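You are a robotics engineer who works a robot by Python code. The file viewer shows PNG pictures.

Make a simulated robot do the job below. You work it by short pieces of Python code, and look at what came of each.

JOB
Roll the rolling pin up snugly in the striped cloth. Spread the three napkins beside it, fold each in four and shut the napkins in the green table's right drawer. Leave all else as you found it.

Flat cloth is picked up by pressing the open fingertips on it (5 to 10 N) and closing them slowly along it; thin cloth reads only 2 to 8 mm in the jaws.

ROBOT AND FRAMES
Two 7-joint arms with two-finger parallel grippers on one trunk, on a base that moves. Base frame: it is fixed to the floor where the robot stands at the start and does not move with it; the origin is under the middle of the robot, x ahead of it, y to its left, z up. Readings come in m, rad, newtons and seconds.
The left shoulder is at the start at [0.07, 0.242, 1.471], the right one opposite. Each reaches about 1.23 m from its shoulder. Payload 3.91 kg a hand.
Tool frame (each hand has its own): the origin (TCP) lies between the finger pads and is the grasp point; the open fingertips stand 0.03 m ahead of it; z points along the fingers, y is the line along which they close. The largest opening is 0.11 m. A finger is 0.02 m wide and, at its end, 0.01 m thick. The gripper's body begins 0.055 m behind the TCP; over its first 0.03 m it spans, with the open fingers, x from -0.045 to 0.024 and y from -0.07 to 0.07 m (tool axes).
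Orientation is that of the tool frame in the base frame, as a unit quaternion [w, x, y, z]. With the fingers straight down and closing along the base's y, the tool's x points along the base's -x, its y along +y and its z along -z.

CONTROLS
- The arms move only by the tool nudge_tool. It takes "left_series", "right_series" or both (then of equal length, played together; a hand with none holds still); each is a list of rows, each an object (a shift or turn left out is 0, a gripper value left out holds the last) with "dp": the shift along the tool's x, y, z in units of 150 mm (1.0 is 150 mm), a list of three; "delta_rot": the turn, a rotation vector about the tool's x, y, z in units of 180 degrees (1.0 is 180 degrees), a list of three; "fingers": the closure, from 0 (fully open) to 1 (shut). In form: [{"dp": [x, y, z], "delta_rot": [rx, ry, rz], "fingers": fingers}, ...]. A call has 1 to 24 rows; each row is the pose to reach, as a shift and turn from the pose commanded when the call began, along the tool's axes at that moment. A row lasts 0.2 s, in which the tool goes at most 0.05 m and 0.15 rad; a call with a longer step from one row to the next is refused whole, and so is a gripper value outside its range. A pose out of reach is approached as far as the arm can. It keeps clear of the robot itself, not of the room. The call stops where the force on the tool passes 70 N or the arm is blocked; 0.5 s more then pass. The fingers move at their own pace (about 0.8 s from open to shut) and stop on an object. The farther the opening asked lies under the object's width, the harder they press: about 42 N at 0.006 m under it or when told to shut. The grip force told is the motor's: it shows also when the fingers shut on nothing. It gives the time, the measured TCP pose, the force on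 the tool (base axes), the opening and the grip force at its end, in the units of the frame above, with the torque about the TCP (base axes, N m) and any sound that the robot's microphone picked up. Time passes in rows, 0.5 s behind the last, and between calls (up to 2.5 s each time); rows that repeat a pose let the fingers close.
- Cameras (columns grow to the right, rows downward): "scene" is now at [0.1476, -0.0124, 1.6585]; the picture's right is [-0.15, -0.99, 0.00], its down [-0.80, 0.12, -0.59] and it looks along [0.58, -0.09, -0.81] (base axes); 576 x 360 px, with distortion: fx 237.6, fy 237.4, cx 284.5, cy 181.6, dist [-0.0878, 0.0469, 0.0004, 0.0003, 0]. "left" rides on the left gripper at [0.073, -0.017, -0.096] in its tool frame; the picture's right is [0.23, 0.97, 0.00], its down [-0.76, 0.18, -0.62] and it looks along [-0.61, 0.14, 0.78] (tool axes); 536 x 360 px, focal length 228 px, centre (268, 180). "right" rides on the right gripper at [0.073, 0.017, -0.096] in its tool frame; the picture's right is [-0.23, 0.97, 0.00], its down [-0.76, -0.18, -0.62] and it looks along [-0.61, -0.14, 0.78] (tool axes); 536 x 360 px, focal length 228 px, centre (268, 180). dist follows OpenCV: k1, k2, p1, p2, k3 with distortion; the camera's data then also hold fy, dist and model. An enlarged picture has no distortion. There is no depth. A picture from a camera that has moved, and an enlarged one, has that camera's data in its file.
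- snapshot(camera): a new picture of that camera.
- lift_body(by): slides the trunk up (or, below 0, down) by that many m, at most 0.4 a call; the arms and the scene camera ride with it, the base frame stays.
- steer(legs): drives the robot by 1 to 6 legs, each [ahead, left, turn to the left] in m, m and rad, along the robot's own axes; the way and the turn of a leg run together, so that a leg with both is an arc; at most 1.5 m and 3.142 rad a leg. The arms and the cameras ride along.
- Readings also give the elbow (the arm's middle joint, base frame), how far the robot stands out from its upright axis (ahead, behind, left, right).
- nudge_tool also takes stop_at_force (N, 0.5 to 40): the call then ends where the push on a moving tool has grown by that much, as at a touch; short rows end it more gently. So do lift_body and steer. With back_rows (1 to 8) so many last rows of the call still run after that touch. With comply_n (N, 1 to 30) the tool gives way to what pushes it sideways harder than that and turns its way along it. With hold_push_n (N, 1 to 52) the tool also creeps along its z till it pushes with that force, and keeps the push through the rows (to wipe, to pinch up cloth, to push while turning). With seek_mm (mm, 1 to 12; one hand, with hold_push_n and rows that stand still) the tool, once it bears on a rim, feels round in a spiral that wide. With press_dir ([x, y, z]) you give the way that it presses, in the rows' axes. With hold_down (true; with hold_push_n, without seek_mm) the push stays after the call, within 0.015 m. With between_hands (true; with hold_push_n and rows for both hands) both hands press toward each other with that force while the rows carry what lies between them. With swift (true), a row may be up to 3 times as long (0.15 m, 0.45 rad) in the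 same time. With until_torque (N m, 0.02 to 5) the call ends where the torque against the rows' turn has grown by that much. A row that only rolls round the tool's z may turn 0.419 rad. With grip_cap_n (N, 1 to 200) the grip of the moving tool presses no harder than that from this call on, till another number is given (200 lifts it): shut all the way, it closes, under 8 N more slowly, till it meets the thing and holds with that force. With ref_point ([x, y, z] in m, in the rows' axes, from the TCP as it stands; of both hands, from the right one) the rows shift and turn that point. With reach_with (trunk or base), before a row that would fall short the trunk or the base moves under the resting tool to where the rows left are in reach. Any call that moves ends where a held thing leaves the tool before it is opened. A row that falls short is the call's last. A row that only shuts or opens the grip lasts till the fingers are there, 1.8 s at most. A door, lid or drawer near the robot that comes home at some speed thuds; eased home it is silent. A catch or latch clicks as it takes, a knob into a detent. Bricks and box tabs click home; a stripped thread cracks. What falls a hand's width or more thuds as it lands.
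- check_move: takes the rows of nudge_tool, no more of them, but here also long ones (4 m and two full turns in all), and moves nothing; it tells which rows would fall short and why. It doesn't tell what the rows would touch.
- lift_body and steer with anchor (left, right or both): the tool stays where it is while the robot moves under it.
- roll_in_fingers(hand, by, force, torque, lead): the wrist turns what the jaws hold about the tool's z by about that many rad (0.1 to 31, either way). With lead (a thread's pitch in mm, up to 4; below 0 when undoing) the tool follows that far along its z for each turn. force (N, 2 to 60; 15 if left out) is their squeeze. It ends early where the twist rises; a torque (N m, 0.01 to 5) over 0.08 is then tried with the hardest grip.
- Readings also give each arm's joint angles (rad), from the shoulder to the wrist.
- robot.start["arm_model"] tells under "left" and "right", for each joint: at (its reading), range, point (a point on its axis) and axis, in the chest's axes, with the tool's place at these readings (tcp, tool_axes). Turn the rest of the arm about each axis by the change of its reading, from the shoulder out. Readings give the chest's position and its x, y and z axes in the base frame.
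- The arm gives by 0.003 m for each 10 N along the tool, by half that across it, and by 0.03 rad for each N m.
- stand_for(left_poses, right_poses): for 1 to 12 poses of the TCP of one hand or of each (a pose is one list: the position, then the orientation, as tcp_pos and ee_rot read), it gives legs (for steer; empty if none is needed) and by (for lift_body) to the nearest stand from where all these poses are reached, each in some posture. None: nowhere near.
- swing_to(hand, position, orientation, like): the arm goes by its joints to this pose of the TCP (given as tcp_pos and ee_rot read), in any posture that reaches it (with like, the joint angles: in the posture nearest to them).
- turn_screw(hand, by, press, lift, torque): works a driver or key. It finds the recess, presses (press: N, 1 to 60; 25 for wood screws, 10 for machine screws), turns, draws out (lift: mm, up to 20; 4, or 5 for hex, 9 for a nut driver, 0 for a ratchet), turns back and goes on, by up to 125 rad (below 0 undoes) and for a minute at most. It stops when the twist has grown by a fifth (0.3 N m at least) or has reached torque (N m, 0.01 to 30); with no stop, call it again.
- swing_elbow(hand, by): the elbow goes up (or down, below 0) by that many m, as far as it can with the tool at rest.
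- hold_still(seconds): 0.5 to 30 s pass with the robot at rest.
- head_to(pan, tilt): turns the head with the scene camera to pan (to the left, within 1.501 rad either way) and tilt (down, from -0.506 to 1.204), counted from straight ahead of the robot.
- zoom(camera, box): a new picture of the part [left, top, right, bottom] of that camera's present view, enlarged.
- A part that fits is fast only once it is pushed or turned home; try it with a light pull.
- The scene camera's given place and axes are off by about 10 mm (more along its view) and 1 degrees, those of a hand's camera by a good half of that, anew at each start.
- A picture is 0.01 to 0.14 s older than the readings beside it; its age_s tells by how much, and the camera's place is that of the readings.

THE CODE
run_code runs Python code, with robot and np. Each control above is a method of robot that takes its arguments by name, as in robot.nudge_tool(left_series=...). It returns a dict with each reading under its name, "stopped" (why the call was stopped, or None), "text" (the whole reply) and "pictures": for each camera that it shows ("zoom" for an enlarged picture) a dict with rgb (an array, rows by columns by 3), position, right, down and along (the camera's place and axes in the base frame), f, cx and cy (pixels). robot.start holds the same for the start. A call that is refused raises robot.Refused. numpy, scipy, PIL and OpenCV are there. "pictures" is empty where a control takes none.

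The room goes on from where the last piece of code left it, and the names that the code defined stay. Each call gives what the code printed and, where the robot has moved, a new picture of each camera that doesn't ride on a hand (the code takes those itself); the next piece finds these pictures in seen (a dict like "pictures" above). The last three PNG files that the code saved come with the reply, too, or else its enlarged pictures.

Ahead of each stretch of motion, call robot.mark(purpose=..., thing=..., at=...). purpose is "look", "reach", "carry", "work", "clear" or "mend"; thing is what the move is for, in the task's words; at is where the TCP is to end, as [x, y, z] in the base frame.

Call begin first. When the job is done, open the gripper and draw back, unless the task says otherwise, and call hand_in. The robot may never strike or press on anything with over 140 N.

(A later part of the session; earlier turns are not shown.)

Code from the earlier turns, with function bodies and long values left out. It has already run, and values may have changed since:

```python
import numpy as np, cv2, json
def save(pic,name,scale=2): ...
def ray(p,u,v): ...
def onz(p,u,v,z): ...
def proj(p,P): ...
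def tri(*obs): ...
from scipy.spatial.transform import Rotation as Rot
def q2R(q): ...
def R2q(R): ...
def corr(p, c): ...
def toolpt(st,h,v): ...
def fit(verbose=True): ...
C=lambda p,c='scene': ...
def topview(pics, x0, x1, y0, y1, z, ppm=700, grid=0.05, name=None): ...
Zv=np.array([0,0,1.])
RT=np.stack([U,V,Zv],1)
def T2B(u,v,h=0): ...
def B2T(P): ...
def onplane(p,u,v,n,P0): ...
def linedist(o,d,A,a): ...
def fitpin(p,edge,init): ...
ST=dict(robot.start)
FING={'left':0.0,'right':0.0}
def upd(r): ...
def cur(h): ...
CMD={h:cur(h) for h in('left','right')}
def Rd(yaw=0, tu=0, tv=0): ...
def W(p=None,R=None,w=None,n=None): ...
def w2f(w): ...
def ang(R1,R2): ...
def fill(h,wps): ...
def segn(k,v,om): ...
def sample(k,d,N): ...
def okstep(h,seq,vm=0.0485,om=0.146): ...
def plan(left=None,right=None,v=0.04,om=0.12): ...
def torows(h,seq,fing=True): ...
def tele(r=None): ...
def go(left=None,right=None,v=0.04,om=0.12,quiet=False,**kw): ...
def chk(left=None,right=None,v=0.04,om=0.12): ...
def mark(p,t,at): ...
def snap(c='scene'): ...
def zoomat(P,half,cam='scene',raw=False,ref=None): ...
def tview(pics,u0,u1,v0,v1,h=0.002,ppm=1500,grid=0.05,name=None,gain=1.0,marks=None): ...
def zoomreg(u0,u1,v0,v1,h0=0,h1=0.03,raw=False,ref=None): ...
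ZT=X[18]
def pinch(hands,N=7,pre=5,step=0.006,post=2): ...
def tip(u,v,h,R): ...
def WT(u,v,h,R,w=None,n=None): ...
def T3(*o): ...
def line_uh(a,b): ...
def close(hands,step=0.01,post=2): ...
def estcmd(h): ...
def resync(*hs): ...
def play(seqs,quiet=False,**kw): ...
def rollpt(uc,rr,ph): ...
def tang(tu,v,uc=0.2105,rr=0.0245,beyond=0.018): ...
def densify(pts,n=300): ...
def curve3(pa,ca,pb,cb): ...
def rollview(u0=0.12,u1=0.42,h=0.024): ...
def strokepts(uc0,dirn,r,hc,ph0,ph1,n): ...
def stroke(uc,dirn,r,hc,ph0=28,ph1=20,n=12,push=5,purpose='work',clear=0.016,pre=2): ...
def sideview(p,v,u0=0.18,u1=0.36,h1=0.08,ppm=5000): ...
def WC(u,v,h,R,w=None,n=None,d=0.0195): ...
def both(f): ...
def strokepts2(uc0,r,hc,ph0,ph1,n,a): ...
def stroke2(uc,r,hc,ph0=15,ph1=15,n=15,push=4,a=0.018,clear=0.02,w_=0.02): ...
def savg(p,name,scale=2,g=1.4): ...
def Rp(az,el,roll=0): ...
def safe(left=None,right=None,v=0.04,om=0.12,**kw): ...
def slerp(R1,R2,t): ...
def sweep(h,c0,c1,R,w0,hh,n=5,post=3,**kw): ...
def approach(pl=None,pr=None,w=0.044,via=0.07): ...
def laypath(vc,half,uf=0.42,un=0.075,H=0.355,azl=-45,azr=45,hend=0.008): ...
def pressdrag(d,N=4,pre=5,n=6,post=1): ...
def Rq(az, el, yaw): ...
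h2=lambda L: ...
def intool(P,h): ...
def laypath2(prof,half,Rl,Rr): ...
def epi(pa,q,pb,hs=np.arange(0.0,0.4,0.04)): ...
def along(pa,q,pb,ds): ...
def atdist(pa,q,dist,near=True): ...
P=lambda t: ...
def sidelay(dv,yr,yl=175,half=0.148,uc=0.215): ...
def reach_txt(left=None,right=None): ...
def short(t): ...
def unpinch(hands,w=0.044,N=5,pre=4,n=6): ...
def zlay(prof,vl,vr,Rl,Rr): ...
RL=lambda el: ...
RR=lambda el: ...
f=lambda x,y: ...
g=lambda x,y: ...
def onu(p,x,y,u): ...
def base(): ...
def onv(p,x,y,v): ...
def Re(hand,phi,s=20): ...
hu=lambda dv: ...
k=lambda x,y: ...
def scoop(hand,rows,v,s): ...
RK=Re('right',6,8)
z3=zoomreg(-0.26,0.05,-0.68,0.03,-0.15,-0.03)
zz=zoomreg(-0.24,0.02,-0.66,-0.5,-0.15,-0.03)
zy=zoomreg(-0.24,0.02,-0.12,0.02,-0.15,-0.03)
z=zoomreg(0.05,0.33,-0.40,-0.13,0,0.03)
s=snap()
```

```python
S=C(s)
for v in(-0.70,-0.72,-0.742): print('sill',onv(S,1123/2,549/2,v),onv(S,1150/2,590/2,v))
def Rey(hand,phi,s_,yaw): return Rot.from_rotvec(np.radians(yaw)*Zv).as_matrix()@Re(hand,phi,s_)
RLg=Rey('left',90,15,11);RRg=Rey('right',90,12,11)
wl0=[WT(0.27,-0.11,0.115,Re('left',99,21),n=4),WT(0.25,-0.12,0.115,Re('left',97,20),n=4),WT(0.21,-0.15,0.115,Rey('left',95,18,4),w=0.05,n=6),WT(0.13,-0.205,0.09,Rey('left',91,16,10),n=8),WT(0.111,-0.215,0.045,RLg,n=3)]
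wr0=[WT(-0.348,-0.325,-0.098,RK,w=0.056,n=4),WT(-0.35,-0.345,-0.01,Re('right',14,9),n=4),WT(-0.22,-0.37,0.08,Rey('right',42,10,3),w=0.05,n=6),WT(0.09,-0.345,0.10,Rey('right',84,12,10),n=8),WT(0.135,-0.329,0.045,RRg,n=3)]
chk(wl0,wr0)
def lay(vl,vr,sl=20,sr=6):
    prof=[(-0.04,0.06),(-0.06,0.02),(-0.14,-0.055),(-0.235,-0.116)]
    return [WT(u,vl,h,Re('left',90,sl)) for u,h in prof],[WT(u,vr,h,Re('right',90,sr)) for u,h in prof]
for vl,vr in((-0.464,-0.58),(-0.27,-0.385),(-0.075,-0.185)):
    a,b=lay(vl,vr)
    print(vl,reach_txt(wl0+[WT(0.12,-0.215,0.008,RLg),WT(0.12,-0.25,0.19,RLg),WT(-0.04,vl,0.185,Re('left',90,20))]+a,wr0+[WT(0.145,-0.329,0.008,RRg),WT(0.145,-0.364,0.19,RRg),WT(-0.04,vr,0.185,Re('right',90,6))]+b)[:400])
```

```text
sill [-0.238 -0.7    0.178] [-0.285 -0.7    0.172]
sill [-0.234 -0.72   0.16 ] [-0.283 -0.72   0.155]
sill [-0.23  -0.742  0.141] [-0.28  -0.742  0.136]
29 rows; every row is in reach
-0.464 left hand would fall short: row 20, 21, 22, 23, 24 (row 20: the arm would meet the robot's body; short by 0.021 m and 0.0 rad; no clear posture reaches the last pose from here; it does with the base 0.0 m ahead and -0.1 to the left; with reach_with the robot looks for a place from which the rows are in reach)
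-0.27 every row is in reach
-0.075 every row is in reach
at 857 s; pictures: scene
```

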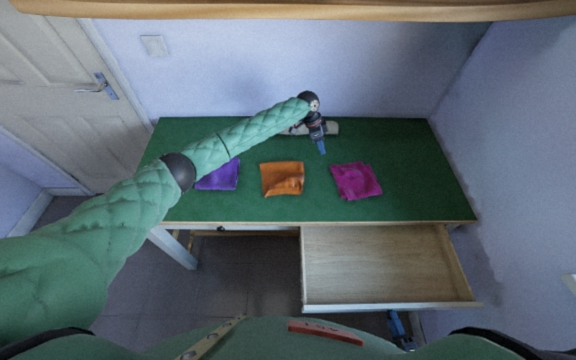

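```python
def lay(vl,vr,sl=20,sr=6,pl_=90,ue=-0.235):
    prof=[(-0.04,0.06,0),(-0.06,0.02,0.15),(-0.14,-0.055,0.6),(ue,-0.116,1)]
    return [WT(u,vl,h,Re('left',90+(pl_-90)*t,sl)) for u,h,t in prof],[WT(u,vr,h,Re('right',90,sr)) for u,h,t in prof]
for sl,pl_,ue in((30,90,-0.235),(36,90,-0.235),(30,105,-0.235),(36,105,-0.225),(42,100,-0.225),(42,110,-0.225)):
    a,b=lay(-0.462,-0.578,sl,6,pl_,ue)
    print(sl,pl_,ue,reach_txt([WT(0.12,-0.25,0.19,RLg),WT(-0.04,-0.462,0.185,Re('left',90,sl))]+a,None)[:200])
```

```text
30 90 -0.235 left hand would fall short: row 21, 22, 23, 24 (row 21: the arm would meet the robot's body; short by 0.018 m and 0.0 rad; the last pose is in reach with the trunk moved by -0.25 m; with reach_with th
36 90 -0.235 left hand would fall short: row 22, 23, 24 (row 22: the arm would meet the robot's body; short by 0.018 m and 0.0 rad; the last pose is in reach with the trunk moved by -0.1 m; with reach_with the rob
30 105 -0.235 left hand would fall short: row 21, 22, 23, 24 (row 21: the arm would meet the robot's body; short by 0.02 m and 0.017 rad; the last pose is in reach with the trunk moved by -0.15 m; with reach_with t
36 105 -0.225 left hand would fall short: row 22, 23, 24 (row 22: the arm would meet the robot's body; short by 0.015 m and 0.017 rad; the last pose is in reach with the trunk moved by -0.05 m; with reach_with the 
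42 100 -0.225 left hand would fall short: row 24 (row 24: the arm would meet the robot's body; short by 0.019 m and 0.017 rad; the last pose is in reach with the trunk moved by -0.05 m; with reach_with the robot lo
42 110 -0.225 left hand would fall short: row 23, 24 (row 23: the arm would meet the robot's body; short by 0.012 m and 0.017 rad; the last pose is in reach with the trunk moved by -0.05 m; with reach_with the robo
at 857 s; pictures: scene
```

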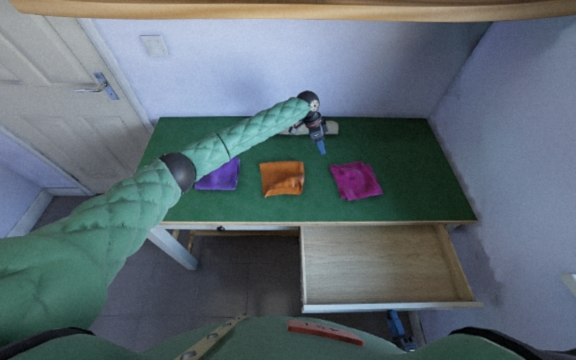

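```python
def virt(ws,deg):
    x,y,_=ST['robot x, y, heading'];c=np.array([x,y,0]);M=Rot.from_rotvec([0,0,np.radians(-deg)]).as_matrix()
    return [W(c+M@(w['p']-c),M@w['R'],w['w'],w['n']) for w in ws]
for deg in(-12,-16):
    a,b=lay(-0.462,-0.578,24,6)
    wl=[WT(0.12,-0.22,0.19,RLg)]+virt([WT(-0.04,-0.462,0.185,Re('left',90,24))]+a,deg)
    wr=wr0[:3]+[WT(0.145,-0.335,0.19,RRg)]+virt([WT(-0.04,-0.578,0.185,Re('right',90,6))]+b,deg)
    wl=wl0[:3]+wl
    print(deg,'right slot',reach_txt(wl,wr)[:260])
    a,b=lay(-0.075,-0.185,16,14)
    wl=wl0[:3]+virt([WT(0.18,0.39,0.1,Re('left',90,14)),WT(0.18,0.39,0.008,Re('left',90,14)),WT(0.18,0.36,0.19,Re('left',90,14)),WT(-0.04,-0.075,0.185,Re('left',90,16))]+a,deg)
    wr=wr0[:3]+virt([WT(0.18,0.28,0.1,Re('right',90,14)),WT(0.18,0.28,0.008,Re('right',90,14)),WT(0.18,0.25,0.19,Re('right',90,14)),WT(-0.04,-0.185,0.185,Re('right',90,14))]+b,deg)
    print(deg,'purple',reach_txt(wl,wr)[:260])
    print(deg,'knob',reach_txt(None,virt([WT(-0.35,-0.325,-0.098,RK),WT(0.03,-0.3185,-0.098,RK)],deg))[:260])
```

```text
-12 right slot every row is in reach
-12 purple every row is in reach
-12 knob every row is in reach
-16 right slot every row is in reach
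-16 purple every row is in reach
-16 knob every row is in reach
at 857 s; pictures: scene
```

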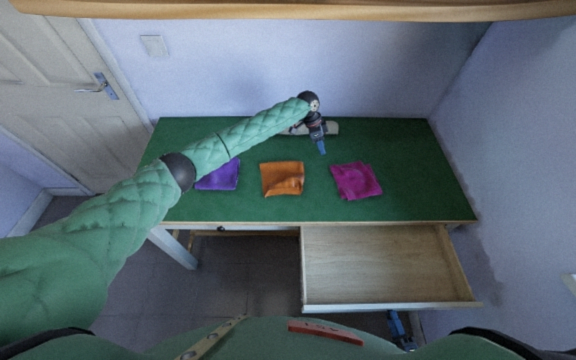

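```python
mark('clear','right drawer',tip(-0.348,-0.325,-0.098,RK))
go(right=[W(w=0.05,n=1),W(w=0.056,n=2)],quiet=True)
mark('reach','magenta napkin',tip(0.135,-0.329,0.045,RRg))
safe(left=wl0,right=wr0)
pl=snap('left');pr=snap('right');PL=C(pl,'left');PR=C(pr,'right')
im=np.concatenate([np.asarray(pl['rgb']),np.asarray(pr['rgb'])],1); savg({'rgb':im},'c.png',1.5,1.3)
tview([PL],0.05,0.19,-0.30,-0.14,h=0.012,ppm=4000,grid=0.02,name='a.png',gain=1.4,marks=[(0.111,-0.215)])
tview([PR],0.07,0.21,-0.40,-0.24,h=0.012,ppm=4000,grid=0.02,name='b.png',gain=1.4,marks=[(0.135,-0.329)])
```

```text
l T [ 0.1103 -0.2073  0.0733] F [0.  0.9 1.6] w 0.05 g 0.1 elb [-0.07  0.32  0.28] q [ 0.79  0.06 -1.35  1.45  0.8  -1.33 -0.09]
  r T [ 0.1366 -0.3354  0.0756] F [-0.1  0.  -0.1] w 0.0504 g 0.0 elb [-0.33 -0.55  0.3 ] q [ 0.28  0.84 -0.51  1.71  1.06 -1.5  -1.34]
at 866 s; pictures: scene, c.png, a.png, b.png
```

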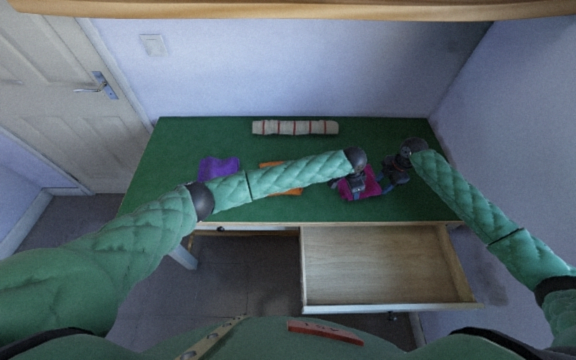

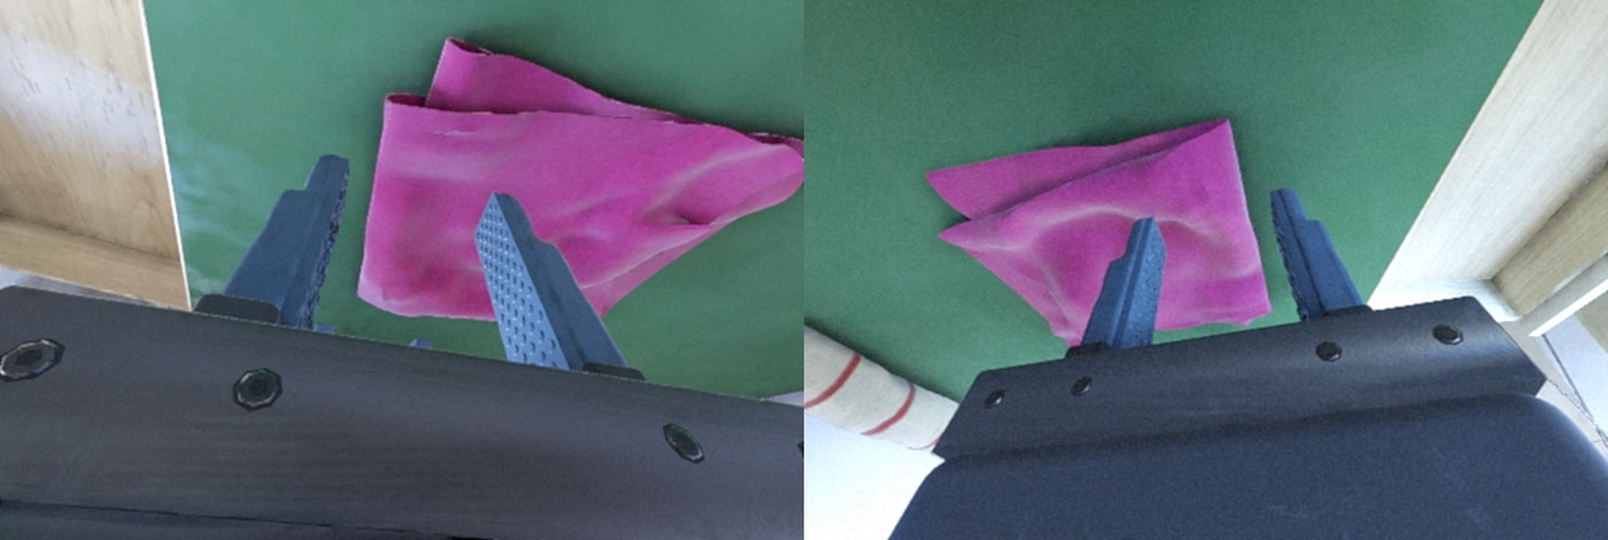

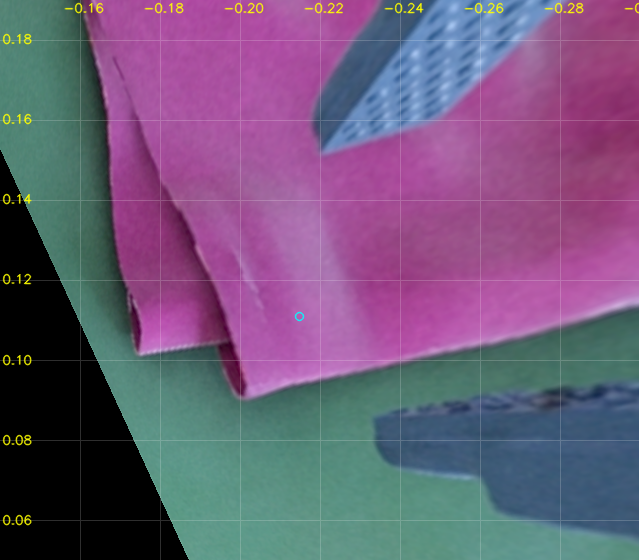

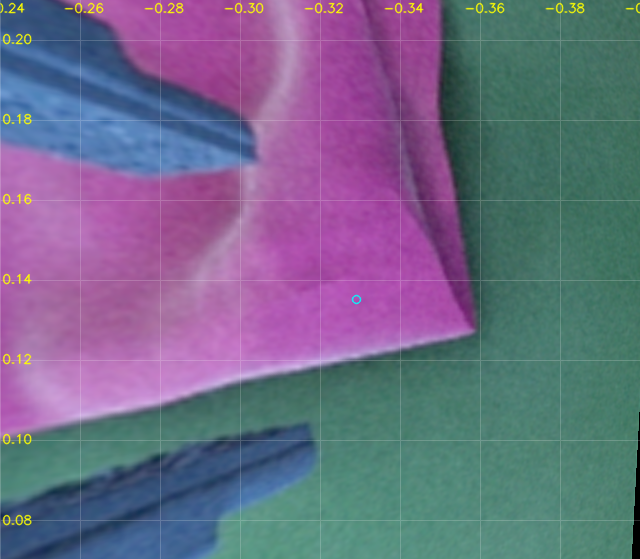

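```python
def foldgrip(pts,Rs,dirv,w0,shift=0.012,N=5,h=0.0075):
    go(**{hd:[WT(pts[hd][0],pts[hd][1],0.02,Rs[hd],w=w0,n=2),WT(pts[hd][0],pts[hd][1],h,Rs[hd],n=2)] for hd in pts},quiet=True)
    n=int(np.ceil(w0/0.006));seqs={}
    d=RT@np.array([dirv[0],dirv[1],0.])
    for hd in pts:
        p,R=CMD[hd];f0=FING[hd]
        seqs[hd]=[(p,R,f0)]*3+[(p+d*shift*t,R,f0+(1-f0)*t) for t in np.linspace(0,1,n+1)[1:]]+[(p+d*shift,R,1.0)]*3
    return play(seqs,hold_push_n=N)
RLg=Rey('left',86,14,11);RRg=Rey('right',86,12,11)
mark('reach','magenta napkin',tip(0.153,-0.326,0.006,RRg))
foldgrip({'left':(0.1137,-0.2150),'right':(0.1417,-0.3284)},{'left':RLg,'right':RRg},(0.98,0.19),0.052)
pl=snap('left');pr=snap('right');PL=C(pl,'left');PR=C(pr,'right')
im=np.concatenate([np.asarray(pl['rgb']),np.asarray(pr['rgb'])],1); savg({'rgb':im},'c.png',1.5,1.3)
zl=robot.zoom(camera='left',box=[200,40,400,180])['pictures']['zoom'];savg(zl,'a.png',1.5,1.3)
```

```text
l T [ 0.122  -0.207   0.0339] F [-1.5  0.   4.1] w 0.009 g 38.4 elb [-0.08  0.31  0.27] q [ 0.78  0.04 -1.38  1.37  0.73 -1.27 -0.11]
  r T [ 0.1524 -0.3311  0.0339] F [-2.9  1.7  4.2] w 0.0025 g 42.1 elb [-0.33 -0.54  0.28] q [ 0.28  0.8  -0.53  1.63  1.   -1.39 -1.4 ]
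at 871 s; pictures: scene, c.png, a.png
```

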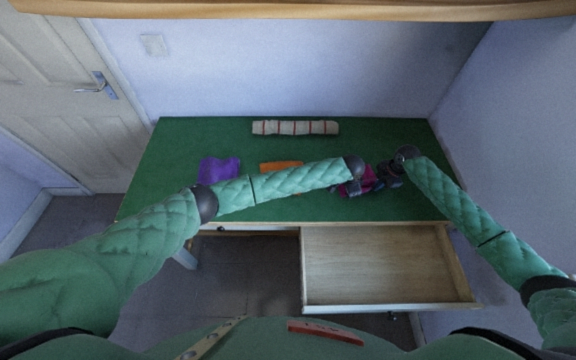

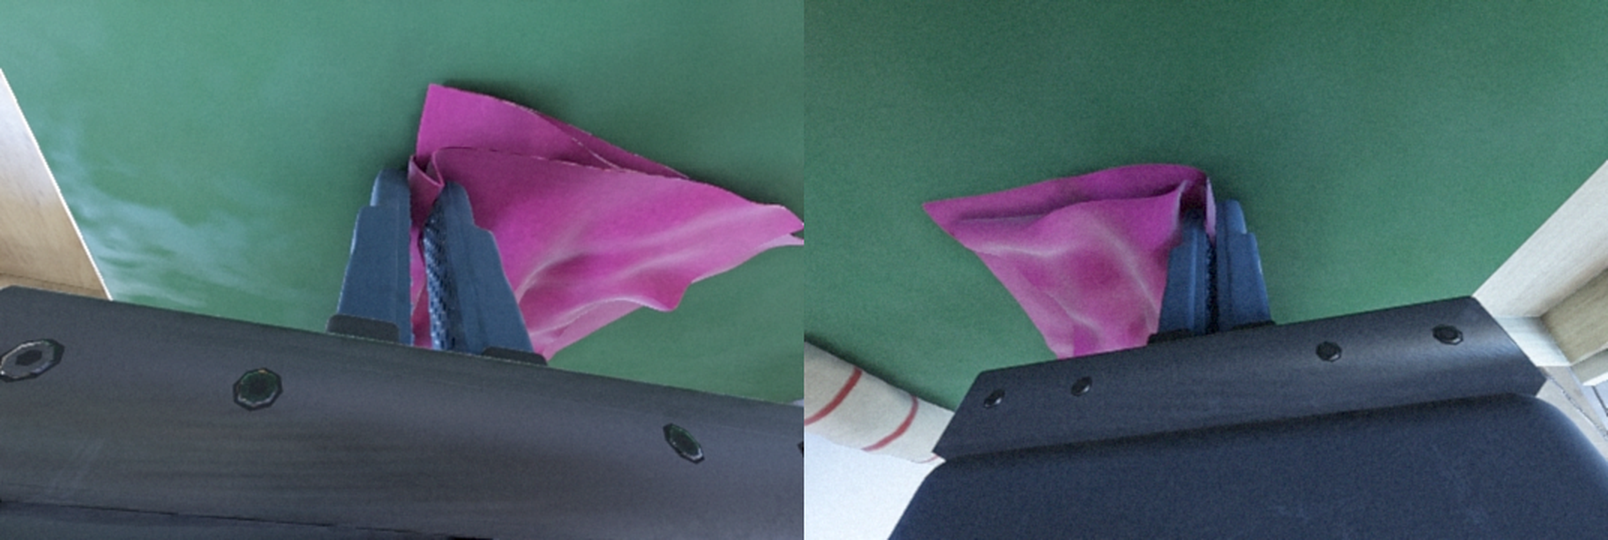

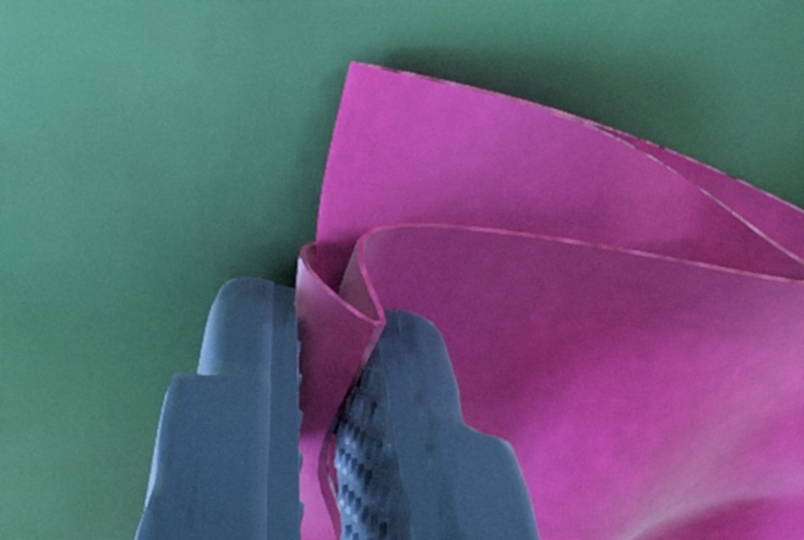

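```python
mark('carry','magenta napkin',tip(0.165,-0.324,0.055,RRg))
tl=B2T(toolpt(ST,'left',[0,0,0.03]));tr=B2T(toolpt(ST,'right',[0,0,0.03]));print(tl,tr)
RLg=Rey('left',90,14,11);RRg=Rey('right',90,12,11)
go(left=[WT(tl[0]+0.012,tl[1]+0.002,0.055,RLg,n=3)],right=[WT(tr[0]+0.012,tr[1]+0.002,0.055,RRg,n=3)])
pl=snap('left');pr=snap('right');PL=C(pl,'left');PR=C(pr,'right')
im=np.concatenate([np.asarray(pl['rgb']),np.asarray(pr['rgb'])],1); savg({'rgb':im},'c.png',1.5,1.3)
zl=robot.zoom(camera='left',box=[200,0,440,160])['pictures']['zoom'];savg(zl,'a.png',1.5,1.3)
z=zoomreg(0.05,0.33,-0.40,-0.13,0,0.06);savg(z,'b.png',1.5,1.3)
```

```text
[ 0.1253 -0.2138  0.0049] [ 0.1533 -0.3248  0.0046]
  l T [ 0.1354 -0.2049  0.0845] F [0.2 0.7 1.5] w 0.0086 g 36.9 elb [-0.06  0.31  0.29] q [ 0.82  0.05 -1.33  1.41  0.82 -1.36 -0.12]
  r T [ 0.1658 -0.3282  0.0852] F [ 0.   0.3 -0.1] w 0.0025 g 41.9 elb [-0.3  -0.54  0.3 ] q [ 0.35  0.8  -0.53  1.66  1.06 -1.53 -1.35]
at 872 s; pictures: scene, c.png, a.png, b.png
```

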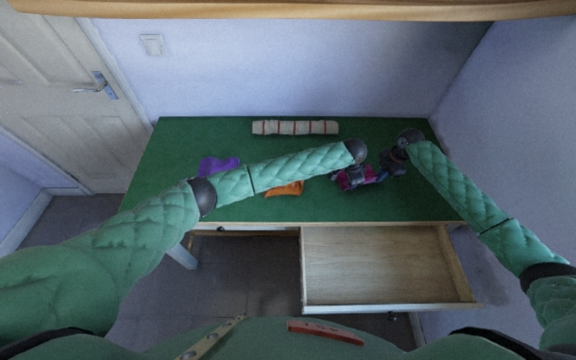

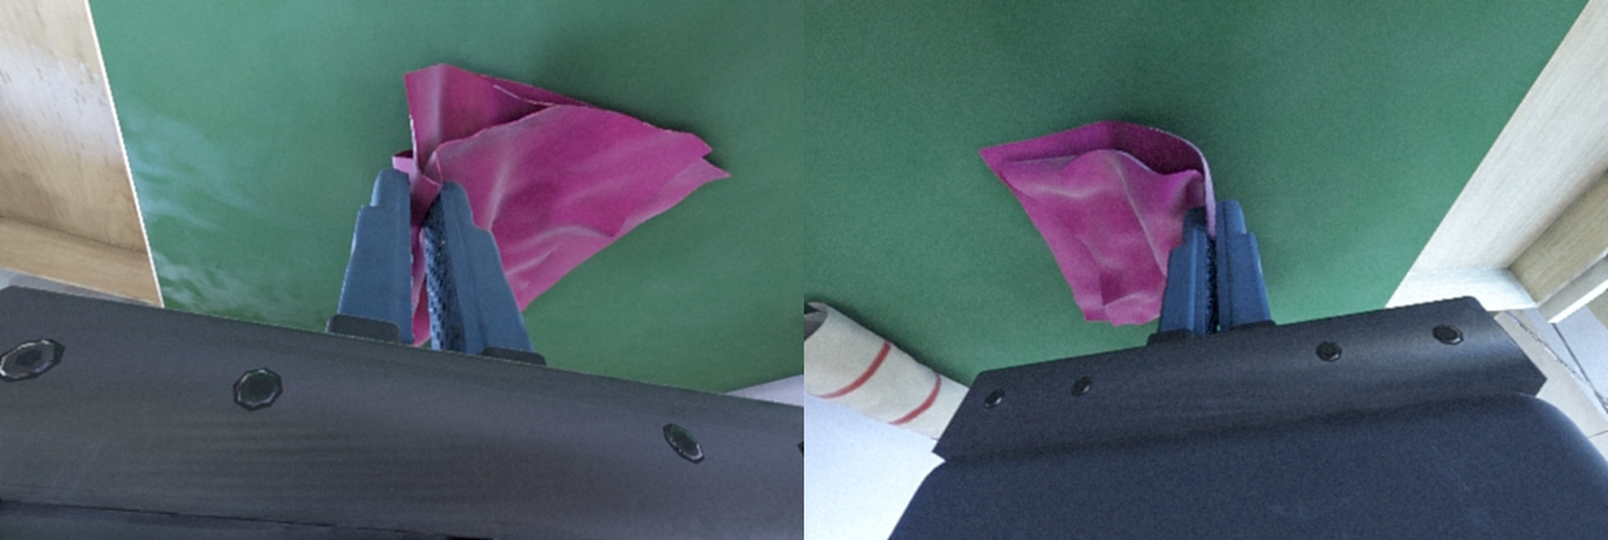

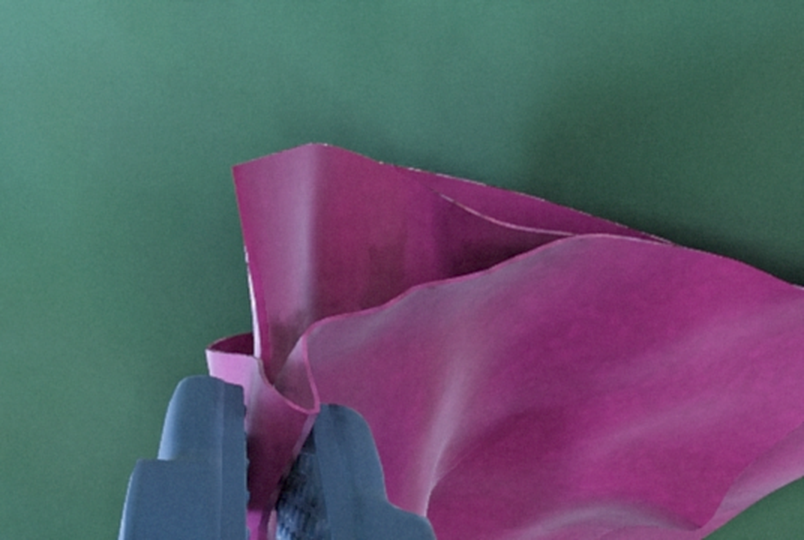

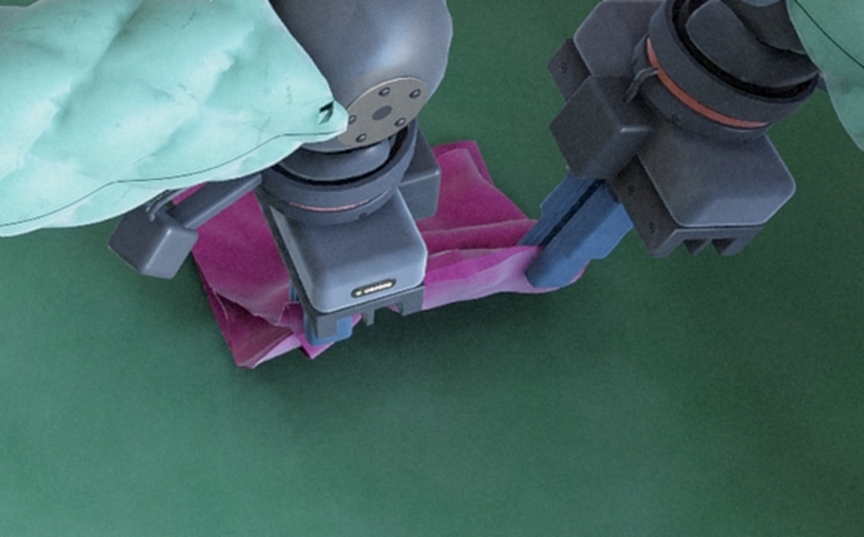

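```python
wl=[WT(0.16,-0.225,0.135,RLg,n=3)]+virt([WT(-0.04,-0.463,0.19,Re('left',90,22),n=5)],-14)
wr=[WT(0.188,-0.336,0.135,RRg,n=3)]+virt([WT(-0.04,-0.577,0.19,Re('right',90,7),n=5)],-14)
mark('carry','magenta napkin',tip(-0.04,-0.577,0.19,Re('right',90,7)))
safe(left=wl,right=wr)
r=upd(robot.steer(legs=[[0,0,float(np.radians(-14))]]));resync();tele(r);print(base())
for h in('left','right'): print(h,'tips',np.round(B2T(toolpt(ST,h,[0,0,0.03])),3))
pl=snap('left');pr=snap('right');PL=C(pl,'left');PR=C(pr,'right')
im=np.concatenate([np.asarray(pl['rgb']),np.asarray(pr['rgb'])],1); savg({'rgb':im},'c.png',1.5,1.3)
s=snap();savg(s,'a.png',2,1.3)
z=zoomreg(-0.12,0.02,-0.64,-0.38,-0.02,0.2);savg(z,'b.png',1.5,1.3)
```

```text
l T [ 0.0729 -0.3163  0.2182] F [0.2 0.5 1.5] w 0.0086 g 36.8 elb [-0.05  0.24  0.31] q [ 0.85 -0.08 -1.29  1.54  0.77 -1.42  0.09]
  r T [ 0.1046 -0.4416  0.2193] F [ 0.2  0.8 -0.6] w 0.0025 g 41.9 elb [-0.37 -0.63  0.4 ] q [ 0.26  1.08 -0.38  1.86  1.22 -1.6  -1.38]
  l T [-0.0426 -0.4531  0.2176] F [0.1 0.5 1.6] w 0.0086 g 37.2 elb [-0.03  0.12  0.31] q [ 0.85 -0.08 -1.29  1.54  0.77 -1.43  0.09]
  r T [-0.0419 -0.582   0.2191] F [ 0.1  0.7 -0.1] w 0.0025 g 42.2 elb [-0.55 -0.65  0.41] q [ 0.26  1.08 -0.38  1.86  1.21 -1.6  -1.38]
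(array([-0.537,  0.081]), -0.251)
left tips [-0.043 -0.464  0.19 ]
right tips [-0.042 -0.578  0.189]
at 877 s; pictures: scene, c.png, a.png, b.png
```

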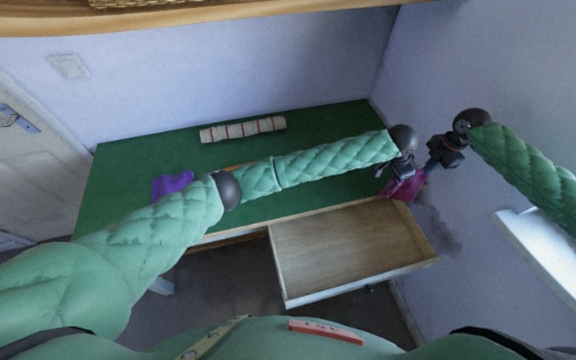

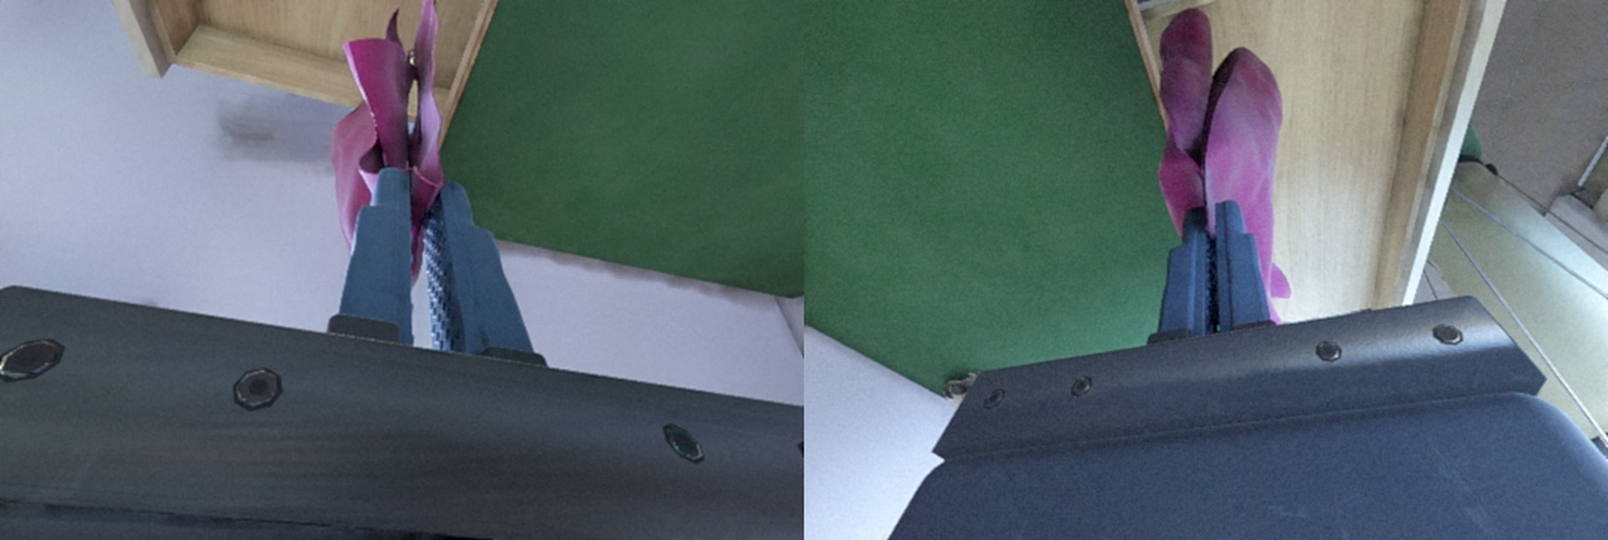

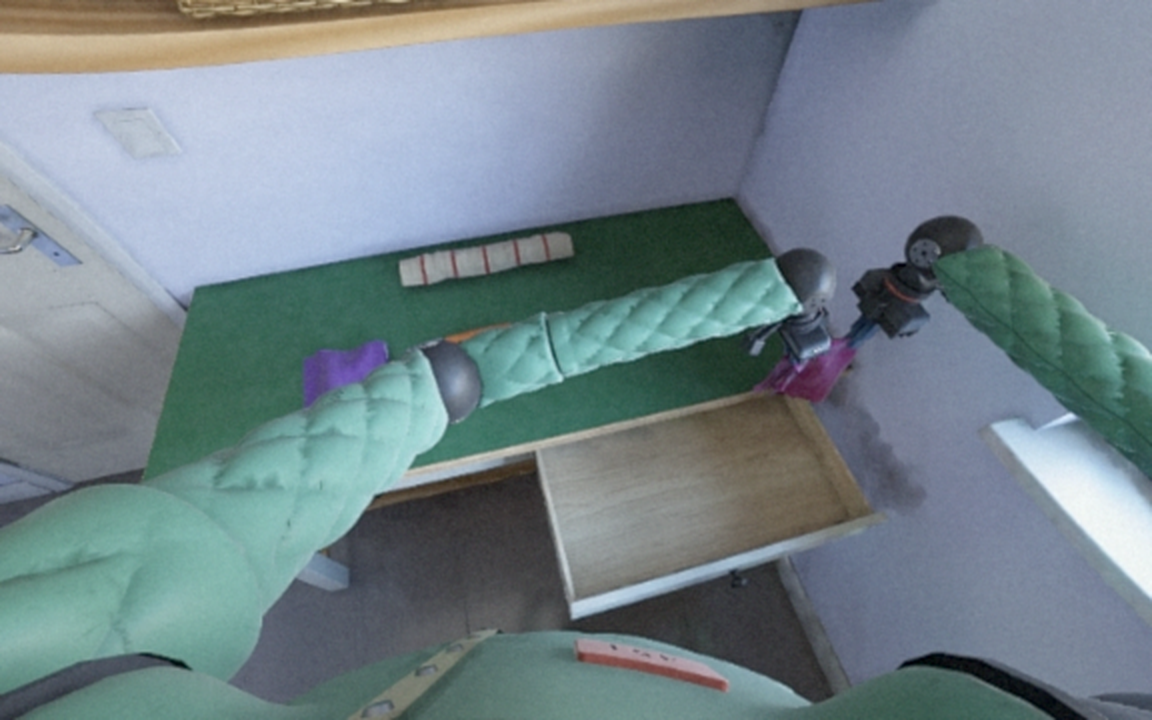

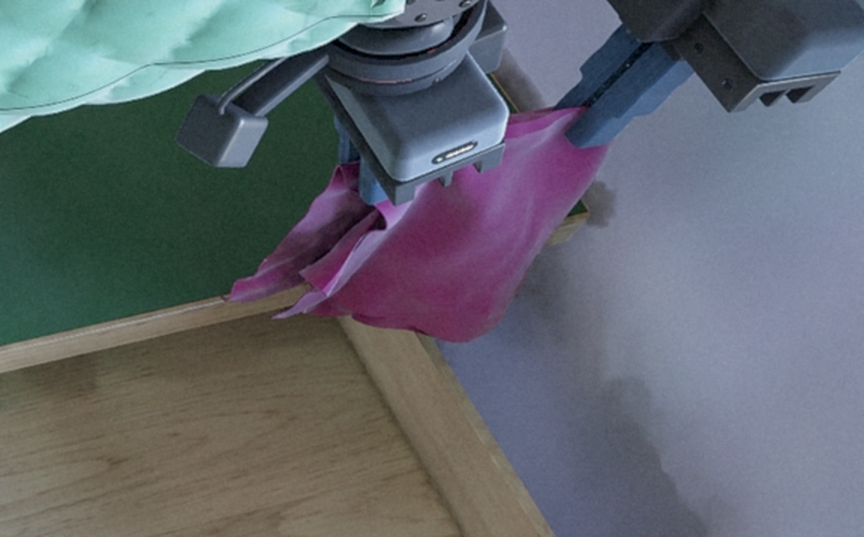

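```python
S2=C(s)
print('sill corner',T3((S,1123/2,549/2),(S2,990/2,424/2)))
print('sill edge',onv(S2,1152/2,600/2,-0.70))
print('right bottom front',T3((z,*f(466,340)),(PR,*g(1240,48))))
print('left bottom front',T3((z,*f(275,317)),(PL,*f(397,10))))
for u in(-0.02,-0.04): print('left rear',onu(z,*f(226,297),u),'right rear',onu(PR,*g(1192,9),u))
tview([S2],-0.36,0.1,-0.7,0.05,h=-0.045,ppm=1400,name='a.png',gain=1.3)
```

```text
sill corner (array([-0.1317, -1.2464, -0.2904]), [0.0057, 0.0057])
sill edge [-0.485 -0.7    0.198]
right bottom front (array([-0.0694, -0.5937,  0.0084]), [0.0054, 0.0054])
left bottom front (array([-0.0611, -0.4438,  0.0933]), [0.0052, 0.0052])
left rear [-0.02  -0.448  0.044] right rear [-0.02  -0.541 -0.582]
left rear [-0.04  -0.422  0.088] right rear [-0.04  -0.61  -0.115]
at 877 s; pictures: a.png
```

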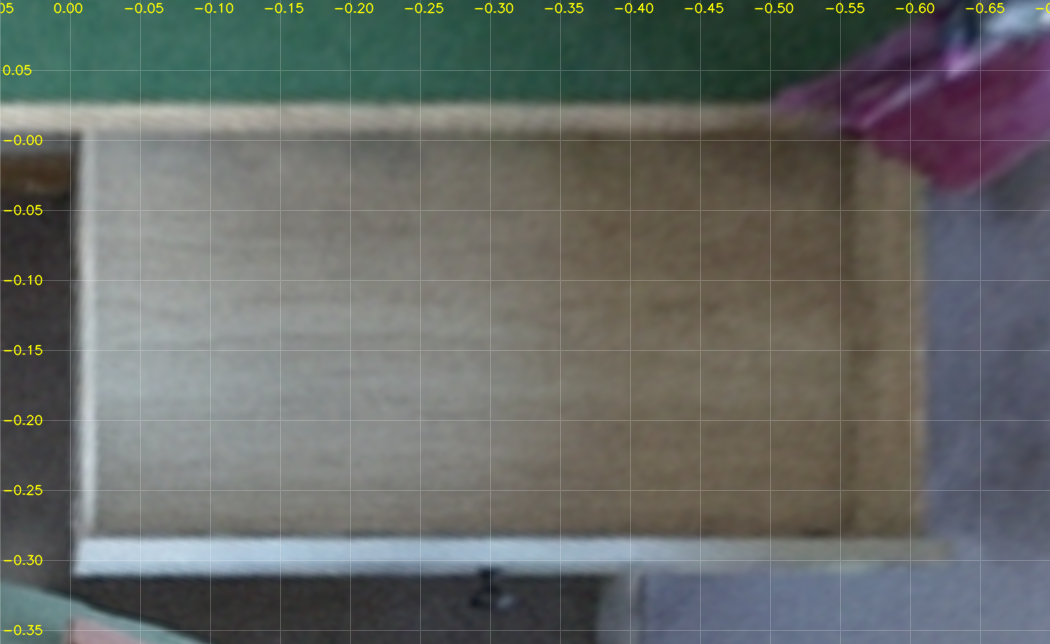

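```python
pw=onv(S2,1027/2,421/2,-0.742);print('sill at wall',pw,'front corner',np.round(B2T(onz(S2,988/2,425/2,ZT+pw[2])),3))
def laydr(vl,vr,sl,sr,h0=0.055):
    prof=[(-0.040,h0+0.01,90,4),(-0.062,h0-0.022,90,2),(-0.14,-0.04,93,4),(-0.21,-0.093,99,3),(-0.236,-0.115,102,2)]
    return [WT(u,vl,h,Re('left',p,sl),n=n) for u,h,p,n in prof],[WT(u,vr,h,Re('right',p,sr),n=n) for u,h,p,n in prof]
wl,wr=laydr(-0.459,-0.573,22,5)
mark('carry','magenta napkin',wr[-1]['p'])
safe(left=wl,right=wr)
pl=snap('left');pr=snap('right');PL=C(pl,'left');PR=C(pr,'right')
im=np.concatenate([np.asarray(pl['rgb']),np.asarray(pr['rgb'])],1); savg({'rgb':im},'c.png',1.5,1.3)
z=zoomreg(-0.3,0.0,-0.64,-0.38,-0.13,-0.08);savg(z,'b.png',1.5,1.3)
```

```text
sill at wall [-0.252 -0.742  0.214] front corner [-0.243 -0.678  0.214]
  l T [-0.2293 -0.4468 -0.0871] F [ 0.5 -0.2  1.7] w 0.009 g 37.6 elb [-0.19  0.12  0.19] q [ 0.5  -0.15 -1.45  1.21  0.68 -1.04  0.03]
  r T [-0.2291 -0.5757 -0.0855] F [0.4 1.1 0.1] w 0.0025 g 42.2 elb [-0.63 -0.61  0.35] q [-0.06  1.03 -0.55  1.65  1.01 -1.3  -1.48]
at 882 s; pictures: scene, c.png, b.png
```

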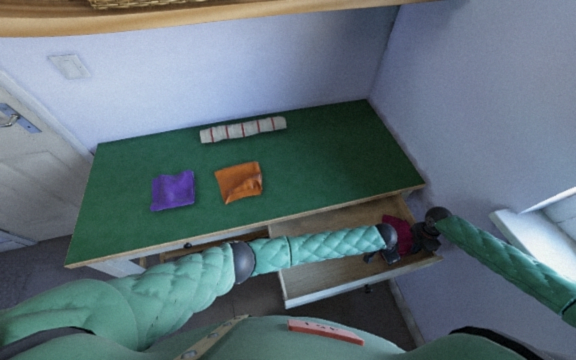

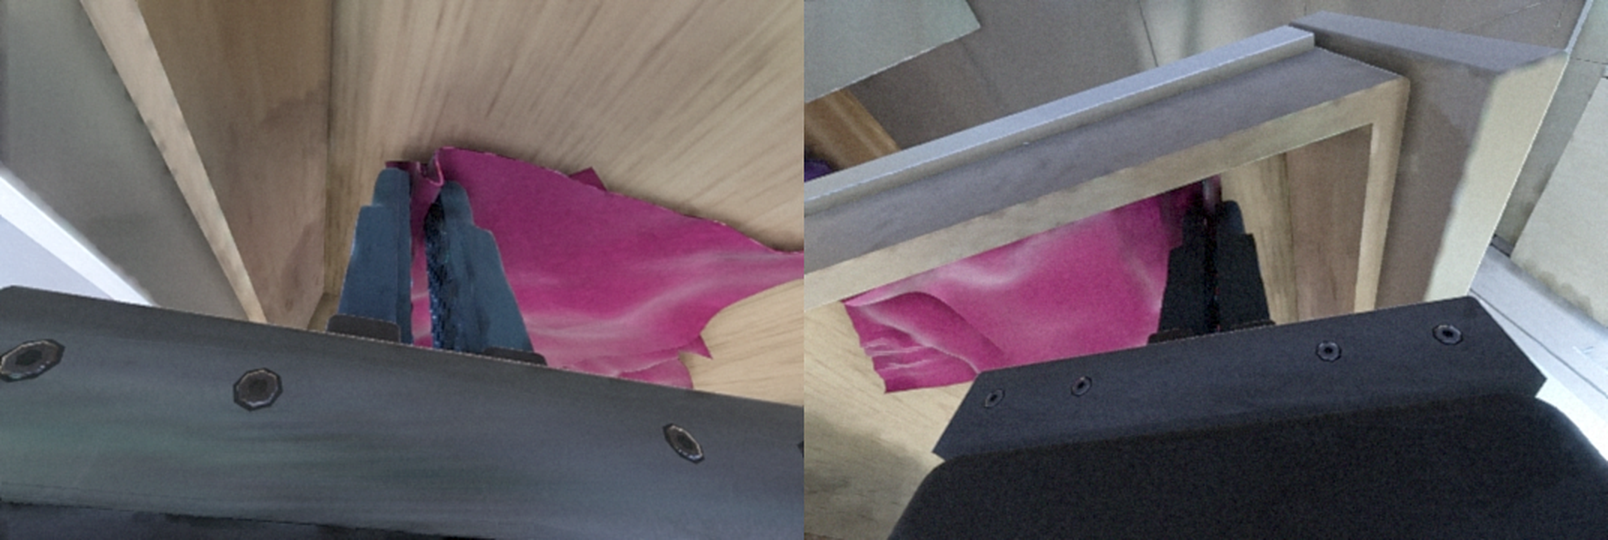

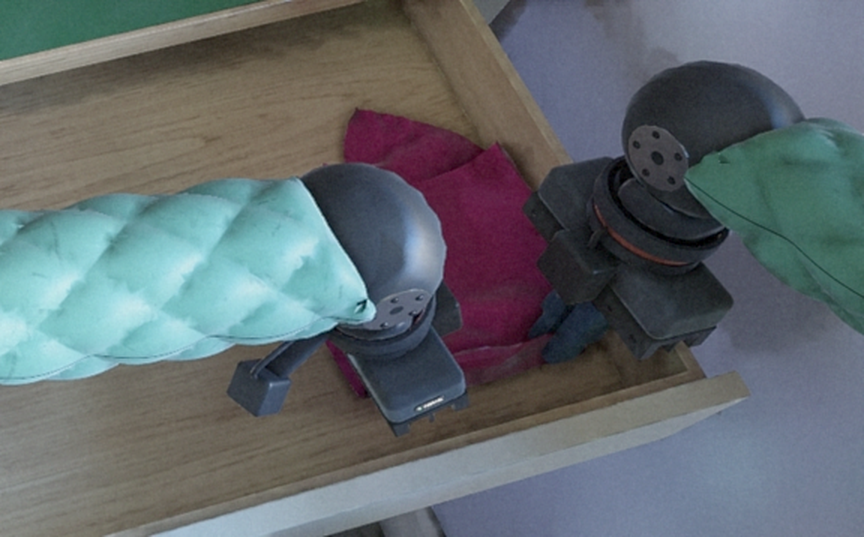

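```python
tview([z],-0.29,0.02,-0.65,-0.38,h=-0.126,ppm=2600,grid=0.02,name='a.png',gain=1.7)
tview([PL],-0.29,0.02,-0.65,-0.38,h=-0.126,ppm=2600,grid=0.02,name='b.png',gain=1.5)
tview([PR],-0.29,0.02,-0.65,-0.38,h=-0.126,ppm=2600,grid=0.02,name='c.png',gain=1.5)
```

```text
at 882 s; pictures: a.png, b.png, c.png
```

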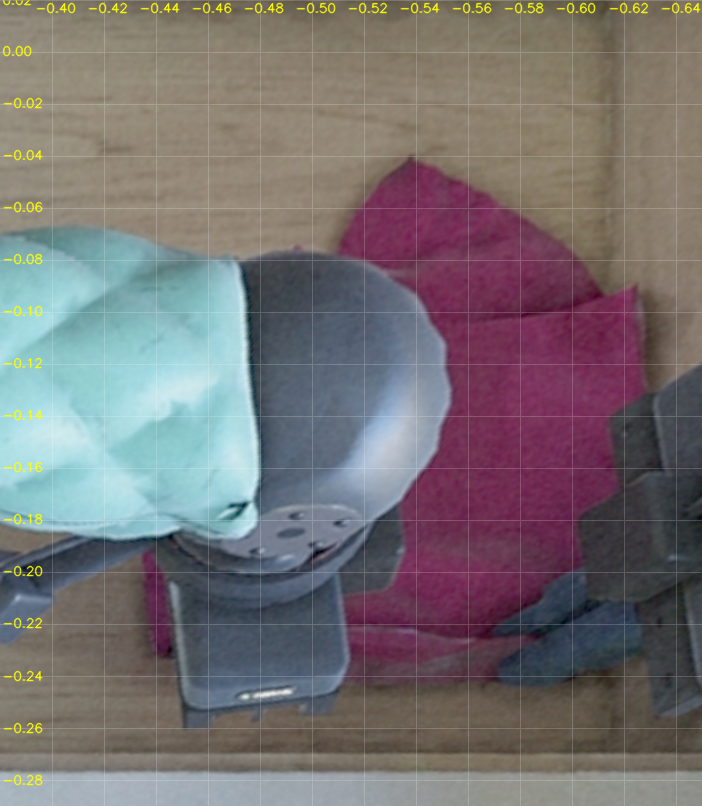

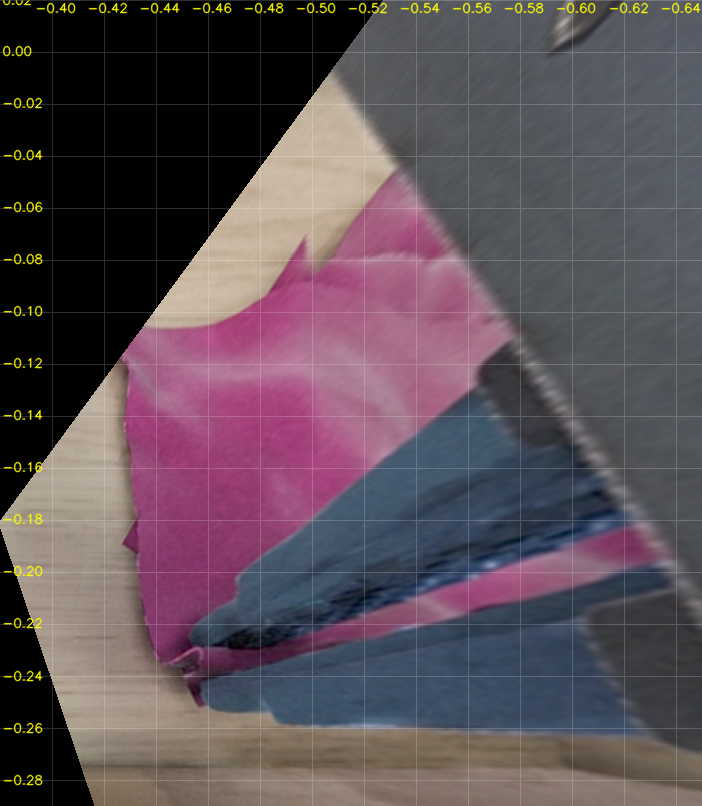

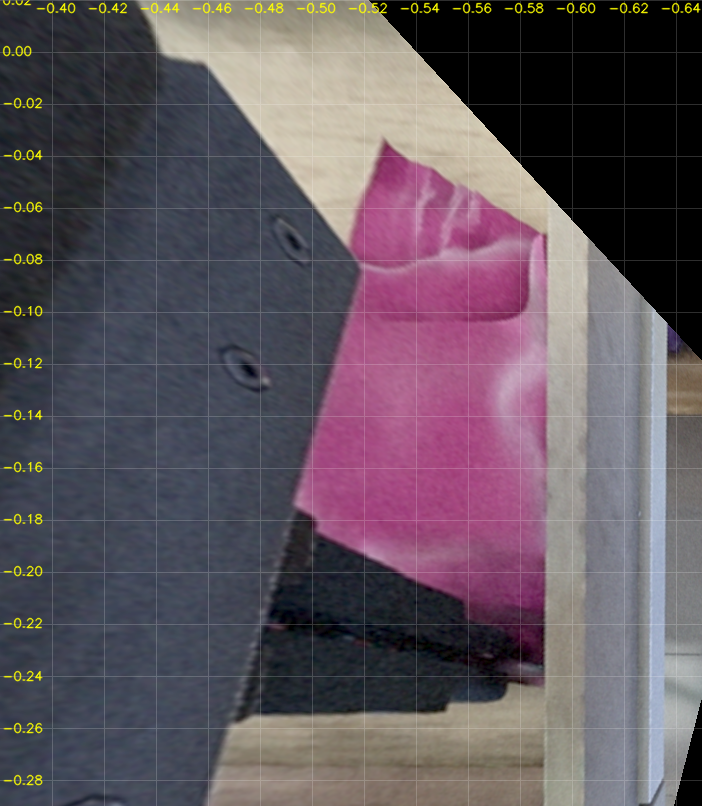

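```python
wl=[WT(-0.215,-0.456,-0.05,Re('left',96,26),n=3),WT(-0.16,-0.446,0.03,Re('left',90,33),n=3),WT(-0.11,-0.437,0.088,Re('left',90,38),n=3)]
wr=[WT(-0.215,-0.568,-0.035,Re('right',96,5),n=3),WT(-0.16,-0.55,0.07,Re('right',90,5),n=3),WT(-0.11,-0.532,0.15,Re('right',90,5),n=3)]
mark('mend','magenta napkin',wl[-1]['p'])
safe(left=wl,right=wr)
pl=snap('left');pr=snap('right');PL=C(pl,'left');PR=C(pr,'right')
im=np.concatenate([np.asarray(pl['rgb']),np.asarray(pr['rgb'])],1); savg({'rgb':im},'c.png',1.5,1.3)
z=zoomreg(-0.18,-0.04,-0.60,-0.38,-0.11,0.16);savg(z,'b.png',1.5,1.4)
zl=C(robot.zoom(camera='left',box=[170,0,400,160])['pictures']['zoom'],'left');savg(zl,'a.png',1.5,1.3)
```

```text
l T [-0.1095 -0.4167  0.1122] F [ 0.2 -0.8  3.3] w 0.009 g 38.1 elb [-0.09  0.21  0.22] q [ 0.64  0.04 -1.35  1.64  0.56 -1.05  0.1 ]
  r T [-0.1094 -0.5338  0.1806] F [-0.5  1.7 -1.8] w 0.0025 g 42.1 elb [-0.6  -0.66  0.43] q [ 0.08  1.17 -0.38  2.02  1.16 -1.47 -1.28]
at 886 s; pictures: scene, c.png, b.png, a.png
```

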